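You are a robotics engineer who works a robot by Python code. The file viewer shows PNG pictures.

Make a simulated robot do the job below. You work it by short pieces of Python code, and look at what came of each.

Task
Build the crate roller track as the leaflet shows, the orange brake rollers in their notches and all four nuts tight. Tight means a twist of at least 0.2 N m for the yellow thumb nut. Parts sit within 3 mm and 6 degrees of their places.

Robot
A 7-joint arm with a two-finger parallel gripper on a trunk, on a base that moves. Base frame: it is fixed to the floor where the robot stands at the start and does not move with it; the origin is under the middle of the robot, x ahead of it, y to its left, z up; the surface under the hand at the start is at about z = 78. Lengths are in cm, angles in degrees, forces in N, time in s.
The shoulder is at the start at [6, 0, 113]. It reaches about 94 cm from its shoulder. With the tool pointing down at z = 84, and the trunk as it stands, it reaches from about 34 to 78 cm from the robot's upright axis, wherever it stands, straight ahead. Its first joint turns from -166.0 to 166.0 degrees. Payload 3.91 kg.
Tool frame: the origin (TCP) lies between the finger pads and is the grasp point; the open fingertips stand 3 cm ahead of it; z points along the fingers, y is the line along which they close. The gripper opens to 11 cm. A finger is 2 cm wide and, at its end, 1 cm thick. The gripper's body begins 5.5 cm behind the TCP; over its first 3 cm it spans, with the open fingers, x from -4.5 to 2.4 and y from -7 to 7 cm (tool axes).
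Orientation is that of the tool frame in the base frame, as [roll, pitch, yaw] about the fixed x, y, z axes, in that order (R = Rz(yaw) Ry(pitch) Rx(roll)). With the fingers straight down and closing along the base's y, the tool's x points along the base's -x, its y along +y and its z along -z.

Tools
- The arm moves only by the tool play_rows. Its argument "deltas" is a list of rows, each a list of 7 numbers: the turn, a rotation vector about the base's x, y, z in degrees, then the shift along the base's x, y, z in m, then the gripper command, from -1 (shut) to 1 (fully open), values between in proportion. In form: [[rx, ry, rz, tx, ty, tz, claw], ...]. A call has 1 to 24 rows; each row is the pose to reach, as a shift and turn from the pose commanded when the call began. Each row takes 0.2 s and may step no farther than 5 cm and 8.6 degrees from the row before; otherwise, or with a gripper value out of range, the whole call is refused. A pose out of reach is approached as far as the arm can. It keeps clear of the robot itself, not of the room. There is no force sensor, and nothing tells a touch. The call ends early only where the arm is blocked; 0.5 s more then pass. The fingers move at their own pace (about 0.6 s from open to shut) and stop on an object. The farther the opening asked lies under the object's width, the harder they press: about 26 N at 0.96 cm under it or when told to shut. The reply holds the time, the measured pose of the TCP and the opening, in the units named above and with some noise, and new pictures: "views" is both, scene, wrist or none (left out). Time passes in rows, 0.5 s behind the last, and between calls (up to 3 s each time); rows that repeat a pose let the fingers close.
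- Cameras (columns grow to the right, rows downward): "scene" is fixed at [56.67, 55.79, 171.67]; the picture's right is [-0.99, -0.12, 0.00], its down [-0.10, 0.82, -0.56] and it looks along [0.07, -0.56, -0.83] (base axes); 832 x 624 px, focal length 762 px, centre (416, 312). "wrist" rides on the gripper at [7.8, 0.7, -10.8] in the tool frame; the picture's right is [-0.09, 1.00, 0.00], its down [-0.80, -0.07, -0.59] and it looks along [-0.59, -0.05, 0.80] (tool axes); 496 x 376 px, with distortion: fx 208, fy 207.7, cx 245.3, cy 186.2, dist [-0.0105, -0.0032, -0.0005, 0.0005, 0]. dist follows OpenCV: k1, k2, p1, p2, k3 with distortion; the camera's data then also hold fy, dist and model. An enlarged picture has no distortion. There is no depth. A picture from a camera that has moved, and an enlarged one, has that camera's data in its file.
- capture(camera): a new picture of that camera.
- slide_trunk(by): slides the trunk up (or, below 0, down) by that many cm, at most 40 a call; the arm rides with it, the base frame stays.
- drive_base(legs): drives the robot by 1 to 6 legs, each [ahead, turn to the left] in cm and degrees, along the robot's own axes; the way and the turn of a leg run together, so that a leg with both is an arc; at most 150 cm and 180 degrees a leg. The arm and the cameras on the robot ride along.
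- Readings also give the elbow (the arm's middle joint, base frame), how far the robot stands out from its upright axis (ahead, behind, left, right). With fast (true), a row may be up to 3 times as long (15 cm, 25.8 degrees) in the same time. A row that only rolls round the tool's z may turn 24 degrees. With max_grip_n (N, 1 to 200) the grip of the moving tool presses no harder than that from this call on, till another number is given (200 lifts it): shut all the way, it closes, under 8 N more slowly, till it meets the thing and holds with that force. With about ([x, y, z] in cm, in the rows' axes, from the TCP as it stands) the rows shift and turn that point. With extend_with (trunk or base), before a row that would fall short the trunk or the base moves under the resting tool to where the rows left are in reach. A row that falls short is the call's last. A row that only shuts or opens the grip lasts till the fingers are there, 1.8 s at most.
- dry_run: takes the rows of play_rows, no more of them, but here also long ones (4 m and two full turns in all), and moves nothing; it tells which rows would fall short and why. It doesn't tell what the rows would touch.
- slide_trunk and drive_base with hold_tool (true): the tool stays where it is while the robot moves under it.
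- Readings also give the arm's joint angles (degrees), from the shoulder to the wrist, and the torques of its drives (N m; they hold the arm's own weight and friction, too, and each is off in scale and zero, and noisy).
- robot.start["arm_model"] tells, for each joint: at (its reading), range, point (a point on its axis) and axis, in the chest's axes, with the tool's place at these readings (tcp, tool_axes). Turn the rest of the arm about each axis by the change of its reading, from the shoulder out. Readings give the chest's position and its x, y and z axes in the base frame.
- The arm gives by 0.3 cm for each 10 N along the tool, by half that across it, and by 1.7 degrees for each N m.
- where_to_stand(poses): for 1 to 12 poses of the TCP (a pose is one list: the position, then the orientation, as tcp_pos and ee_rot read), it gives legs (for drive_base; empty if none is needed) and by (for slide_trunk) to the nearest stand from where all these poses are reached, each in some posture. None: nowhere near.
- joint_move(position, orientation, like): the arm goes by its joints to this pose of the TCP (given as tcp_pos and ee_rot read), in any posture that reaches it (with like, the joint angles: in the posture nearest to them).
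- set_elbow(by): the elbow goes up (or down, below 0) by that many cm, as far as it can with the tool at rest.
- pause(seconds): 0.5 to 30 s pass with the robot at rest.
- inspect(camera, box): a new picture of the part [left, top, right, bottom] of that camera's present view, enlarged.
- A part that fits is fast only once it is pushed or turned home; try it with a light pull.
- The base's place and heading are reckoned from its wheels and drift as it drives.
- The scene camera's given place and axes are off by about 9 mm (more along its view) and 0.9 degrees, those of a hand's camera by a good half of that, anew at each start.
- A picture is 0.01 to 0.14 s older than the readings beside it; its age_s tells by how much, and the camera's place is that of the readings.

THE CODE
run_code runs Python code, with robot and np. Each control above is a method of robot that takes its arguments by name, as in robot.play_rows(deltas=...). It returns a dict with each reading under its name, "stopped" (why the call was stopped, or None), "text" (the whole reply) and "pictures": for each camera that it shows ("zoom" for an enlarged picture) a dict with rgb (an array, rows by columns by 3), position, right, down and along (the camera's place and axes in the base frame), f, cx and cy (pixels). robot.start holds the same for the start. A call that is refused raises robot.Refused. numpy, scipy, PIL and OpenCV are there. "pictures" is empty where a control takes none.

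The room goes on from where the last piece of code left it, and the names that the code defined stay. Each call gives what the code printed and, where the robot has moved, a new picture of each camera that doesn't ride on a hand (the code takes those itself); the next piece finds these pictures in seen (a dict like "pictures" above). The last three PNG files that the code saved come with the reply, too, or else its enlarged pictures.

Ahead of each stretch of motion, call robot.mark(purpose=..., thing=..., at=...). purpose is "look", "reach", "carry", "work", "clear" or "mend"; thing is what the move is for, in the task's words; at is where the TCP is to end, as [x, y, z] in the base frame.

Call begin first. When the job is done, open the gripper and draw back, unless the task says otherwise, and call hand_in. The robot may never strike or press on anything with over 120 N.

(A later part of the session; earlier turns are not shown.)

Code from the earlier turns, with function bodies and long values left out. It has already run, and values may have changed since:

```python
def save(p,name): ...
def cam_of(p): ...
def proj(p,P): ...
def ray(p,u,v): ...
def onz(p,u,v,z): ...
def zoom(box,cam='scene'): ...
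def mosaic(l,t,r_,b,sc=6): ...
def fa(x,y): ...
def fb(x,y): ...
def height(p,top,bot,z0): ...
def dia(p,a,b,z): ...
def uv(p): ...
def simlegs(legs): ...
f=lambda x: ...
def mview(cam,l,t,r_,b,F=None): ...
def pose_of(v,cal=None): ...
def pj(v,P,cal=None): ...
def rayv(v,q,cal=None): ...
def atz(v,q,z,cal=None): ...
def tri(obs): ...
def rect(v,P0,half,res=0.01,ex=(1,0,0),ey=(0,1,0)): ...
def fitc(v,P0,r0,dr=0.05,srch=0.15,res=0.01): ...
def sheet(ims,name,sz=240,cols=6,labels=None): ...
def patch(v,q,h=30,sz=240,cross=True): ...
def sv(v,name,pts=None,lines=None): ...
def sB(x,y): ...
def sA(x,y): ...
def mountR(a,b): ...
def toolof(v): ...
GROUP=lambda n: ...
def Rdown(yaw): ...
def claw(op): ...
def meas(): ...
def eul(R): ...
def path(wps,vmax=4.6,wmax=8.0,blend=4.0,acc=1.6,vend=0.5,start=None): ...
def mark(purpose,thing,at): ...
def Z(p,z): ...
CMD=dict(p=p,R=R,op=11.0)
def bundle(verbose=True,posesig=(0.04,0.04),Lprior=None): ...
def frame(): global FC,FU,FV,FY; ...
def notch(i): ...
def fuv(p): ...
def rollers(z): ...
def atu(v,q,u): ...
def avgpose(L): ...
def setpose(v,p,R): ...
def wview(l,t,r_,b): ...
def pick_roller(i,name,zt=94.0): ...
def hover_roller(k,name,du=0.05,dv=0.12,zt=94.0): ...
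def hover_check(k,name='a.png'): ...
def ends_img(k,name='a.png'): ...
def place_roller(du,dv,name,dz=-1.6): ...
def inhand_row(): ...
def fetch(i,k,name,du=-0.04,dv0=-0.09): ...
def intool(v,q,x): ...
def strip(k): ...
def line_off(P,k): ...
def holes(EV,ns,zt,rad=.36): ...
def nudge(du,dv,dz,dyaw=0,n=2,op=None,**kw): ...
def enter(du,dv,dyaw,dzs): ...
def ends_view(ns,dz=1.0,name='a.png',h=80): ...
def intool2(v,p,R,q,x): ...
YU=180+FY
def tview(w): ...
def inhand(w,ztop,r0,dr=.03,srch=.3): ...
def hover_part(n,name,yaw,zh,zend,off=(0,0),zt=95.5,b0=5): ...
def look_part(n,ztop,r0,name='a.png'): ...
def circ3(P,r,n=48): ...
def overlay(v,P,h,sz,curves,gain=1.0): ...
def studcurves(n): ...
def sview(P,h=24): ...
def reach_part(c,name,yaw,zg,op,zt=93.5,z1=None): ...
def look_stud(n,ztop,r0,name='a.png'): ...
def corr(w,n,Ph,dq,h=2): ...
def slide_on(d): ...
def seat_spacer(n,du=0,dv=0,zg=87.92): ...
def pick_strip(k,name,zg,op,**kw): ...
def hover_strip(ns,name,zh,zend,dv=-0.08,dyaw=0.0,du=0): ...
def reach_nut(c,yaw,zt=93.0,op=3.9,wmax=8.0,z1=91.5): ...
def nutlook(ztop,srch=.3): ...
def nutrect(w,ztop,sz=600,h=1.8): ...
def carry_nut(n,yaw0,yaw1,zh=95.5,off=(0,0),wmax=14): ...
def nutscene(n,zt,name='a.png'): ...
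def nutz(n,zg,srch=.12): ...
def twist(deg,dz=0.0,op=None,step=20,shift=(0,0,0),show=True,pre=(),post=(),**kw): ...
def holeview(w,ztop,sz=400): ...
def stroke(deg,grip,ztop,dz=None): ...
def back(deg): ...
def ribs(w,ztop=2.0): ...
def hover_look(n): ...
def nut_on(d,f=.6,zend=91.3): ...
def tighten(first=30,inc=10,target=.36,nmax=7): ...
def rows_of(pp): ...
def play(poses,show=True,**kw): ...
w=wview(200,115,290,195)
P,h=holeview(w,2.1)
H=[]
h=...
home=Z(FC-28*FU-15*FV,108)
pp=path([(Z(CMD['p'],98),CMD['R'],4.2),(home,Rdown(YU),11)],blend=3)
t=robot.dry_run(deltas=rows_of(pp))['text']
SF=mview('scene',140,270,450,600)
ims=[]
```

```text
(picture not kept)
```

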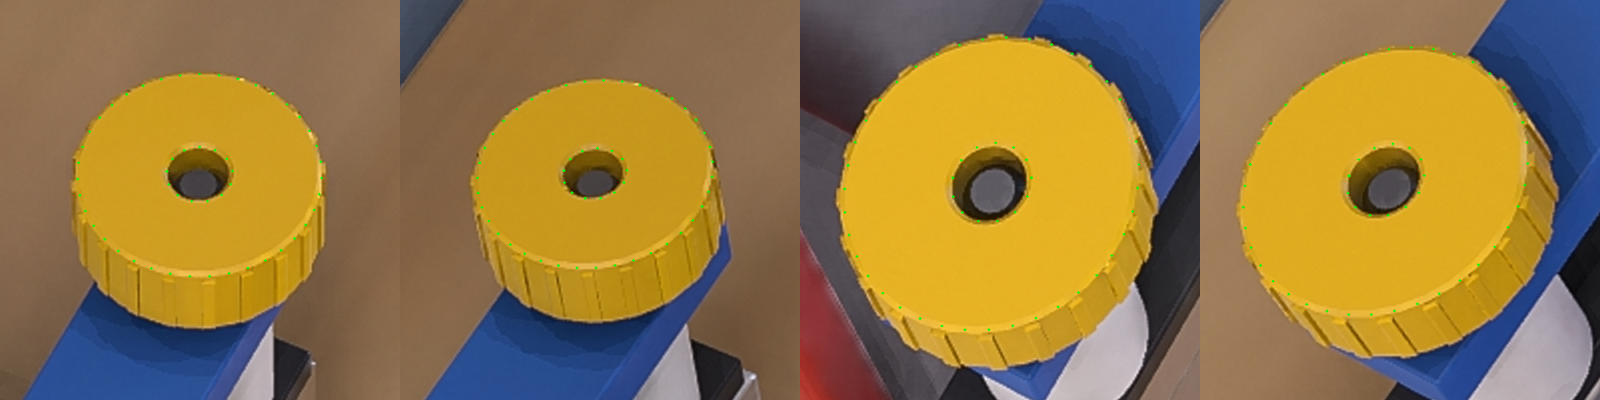

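Request:
hand_in()

```text
Handed in.
```

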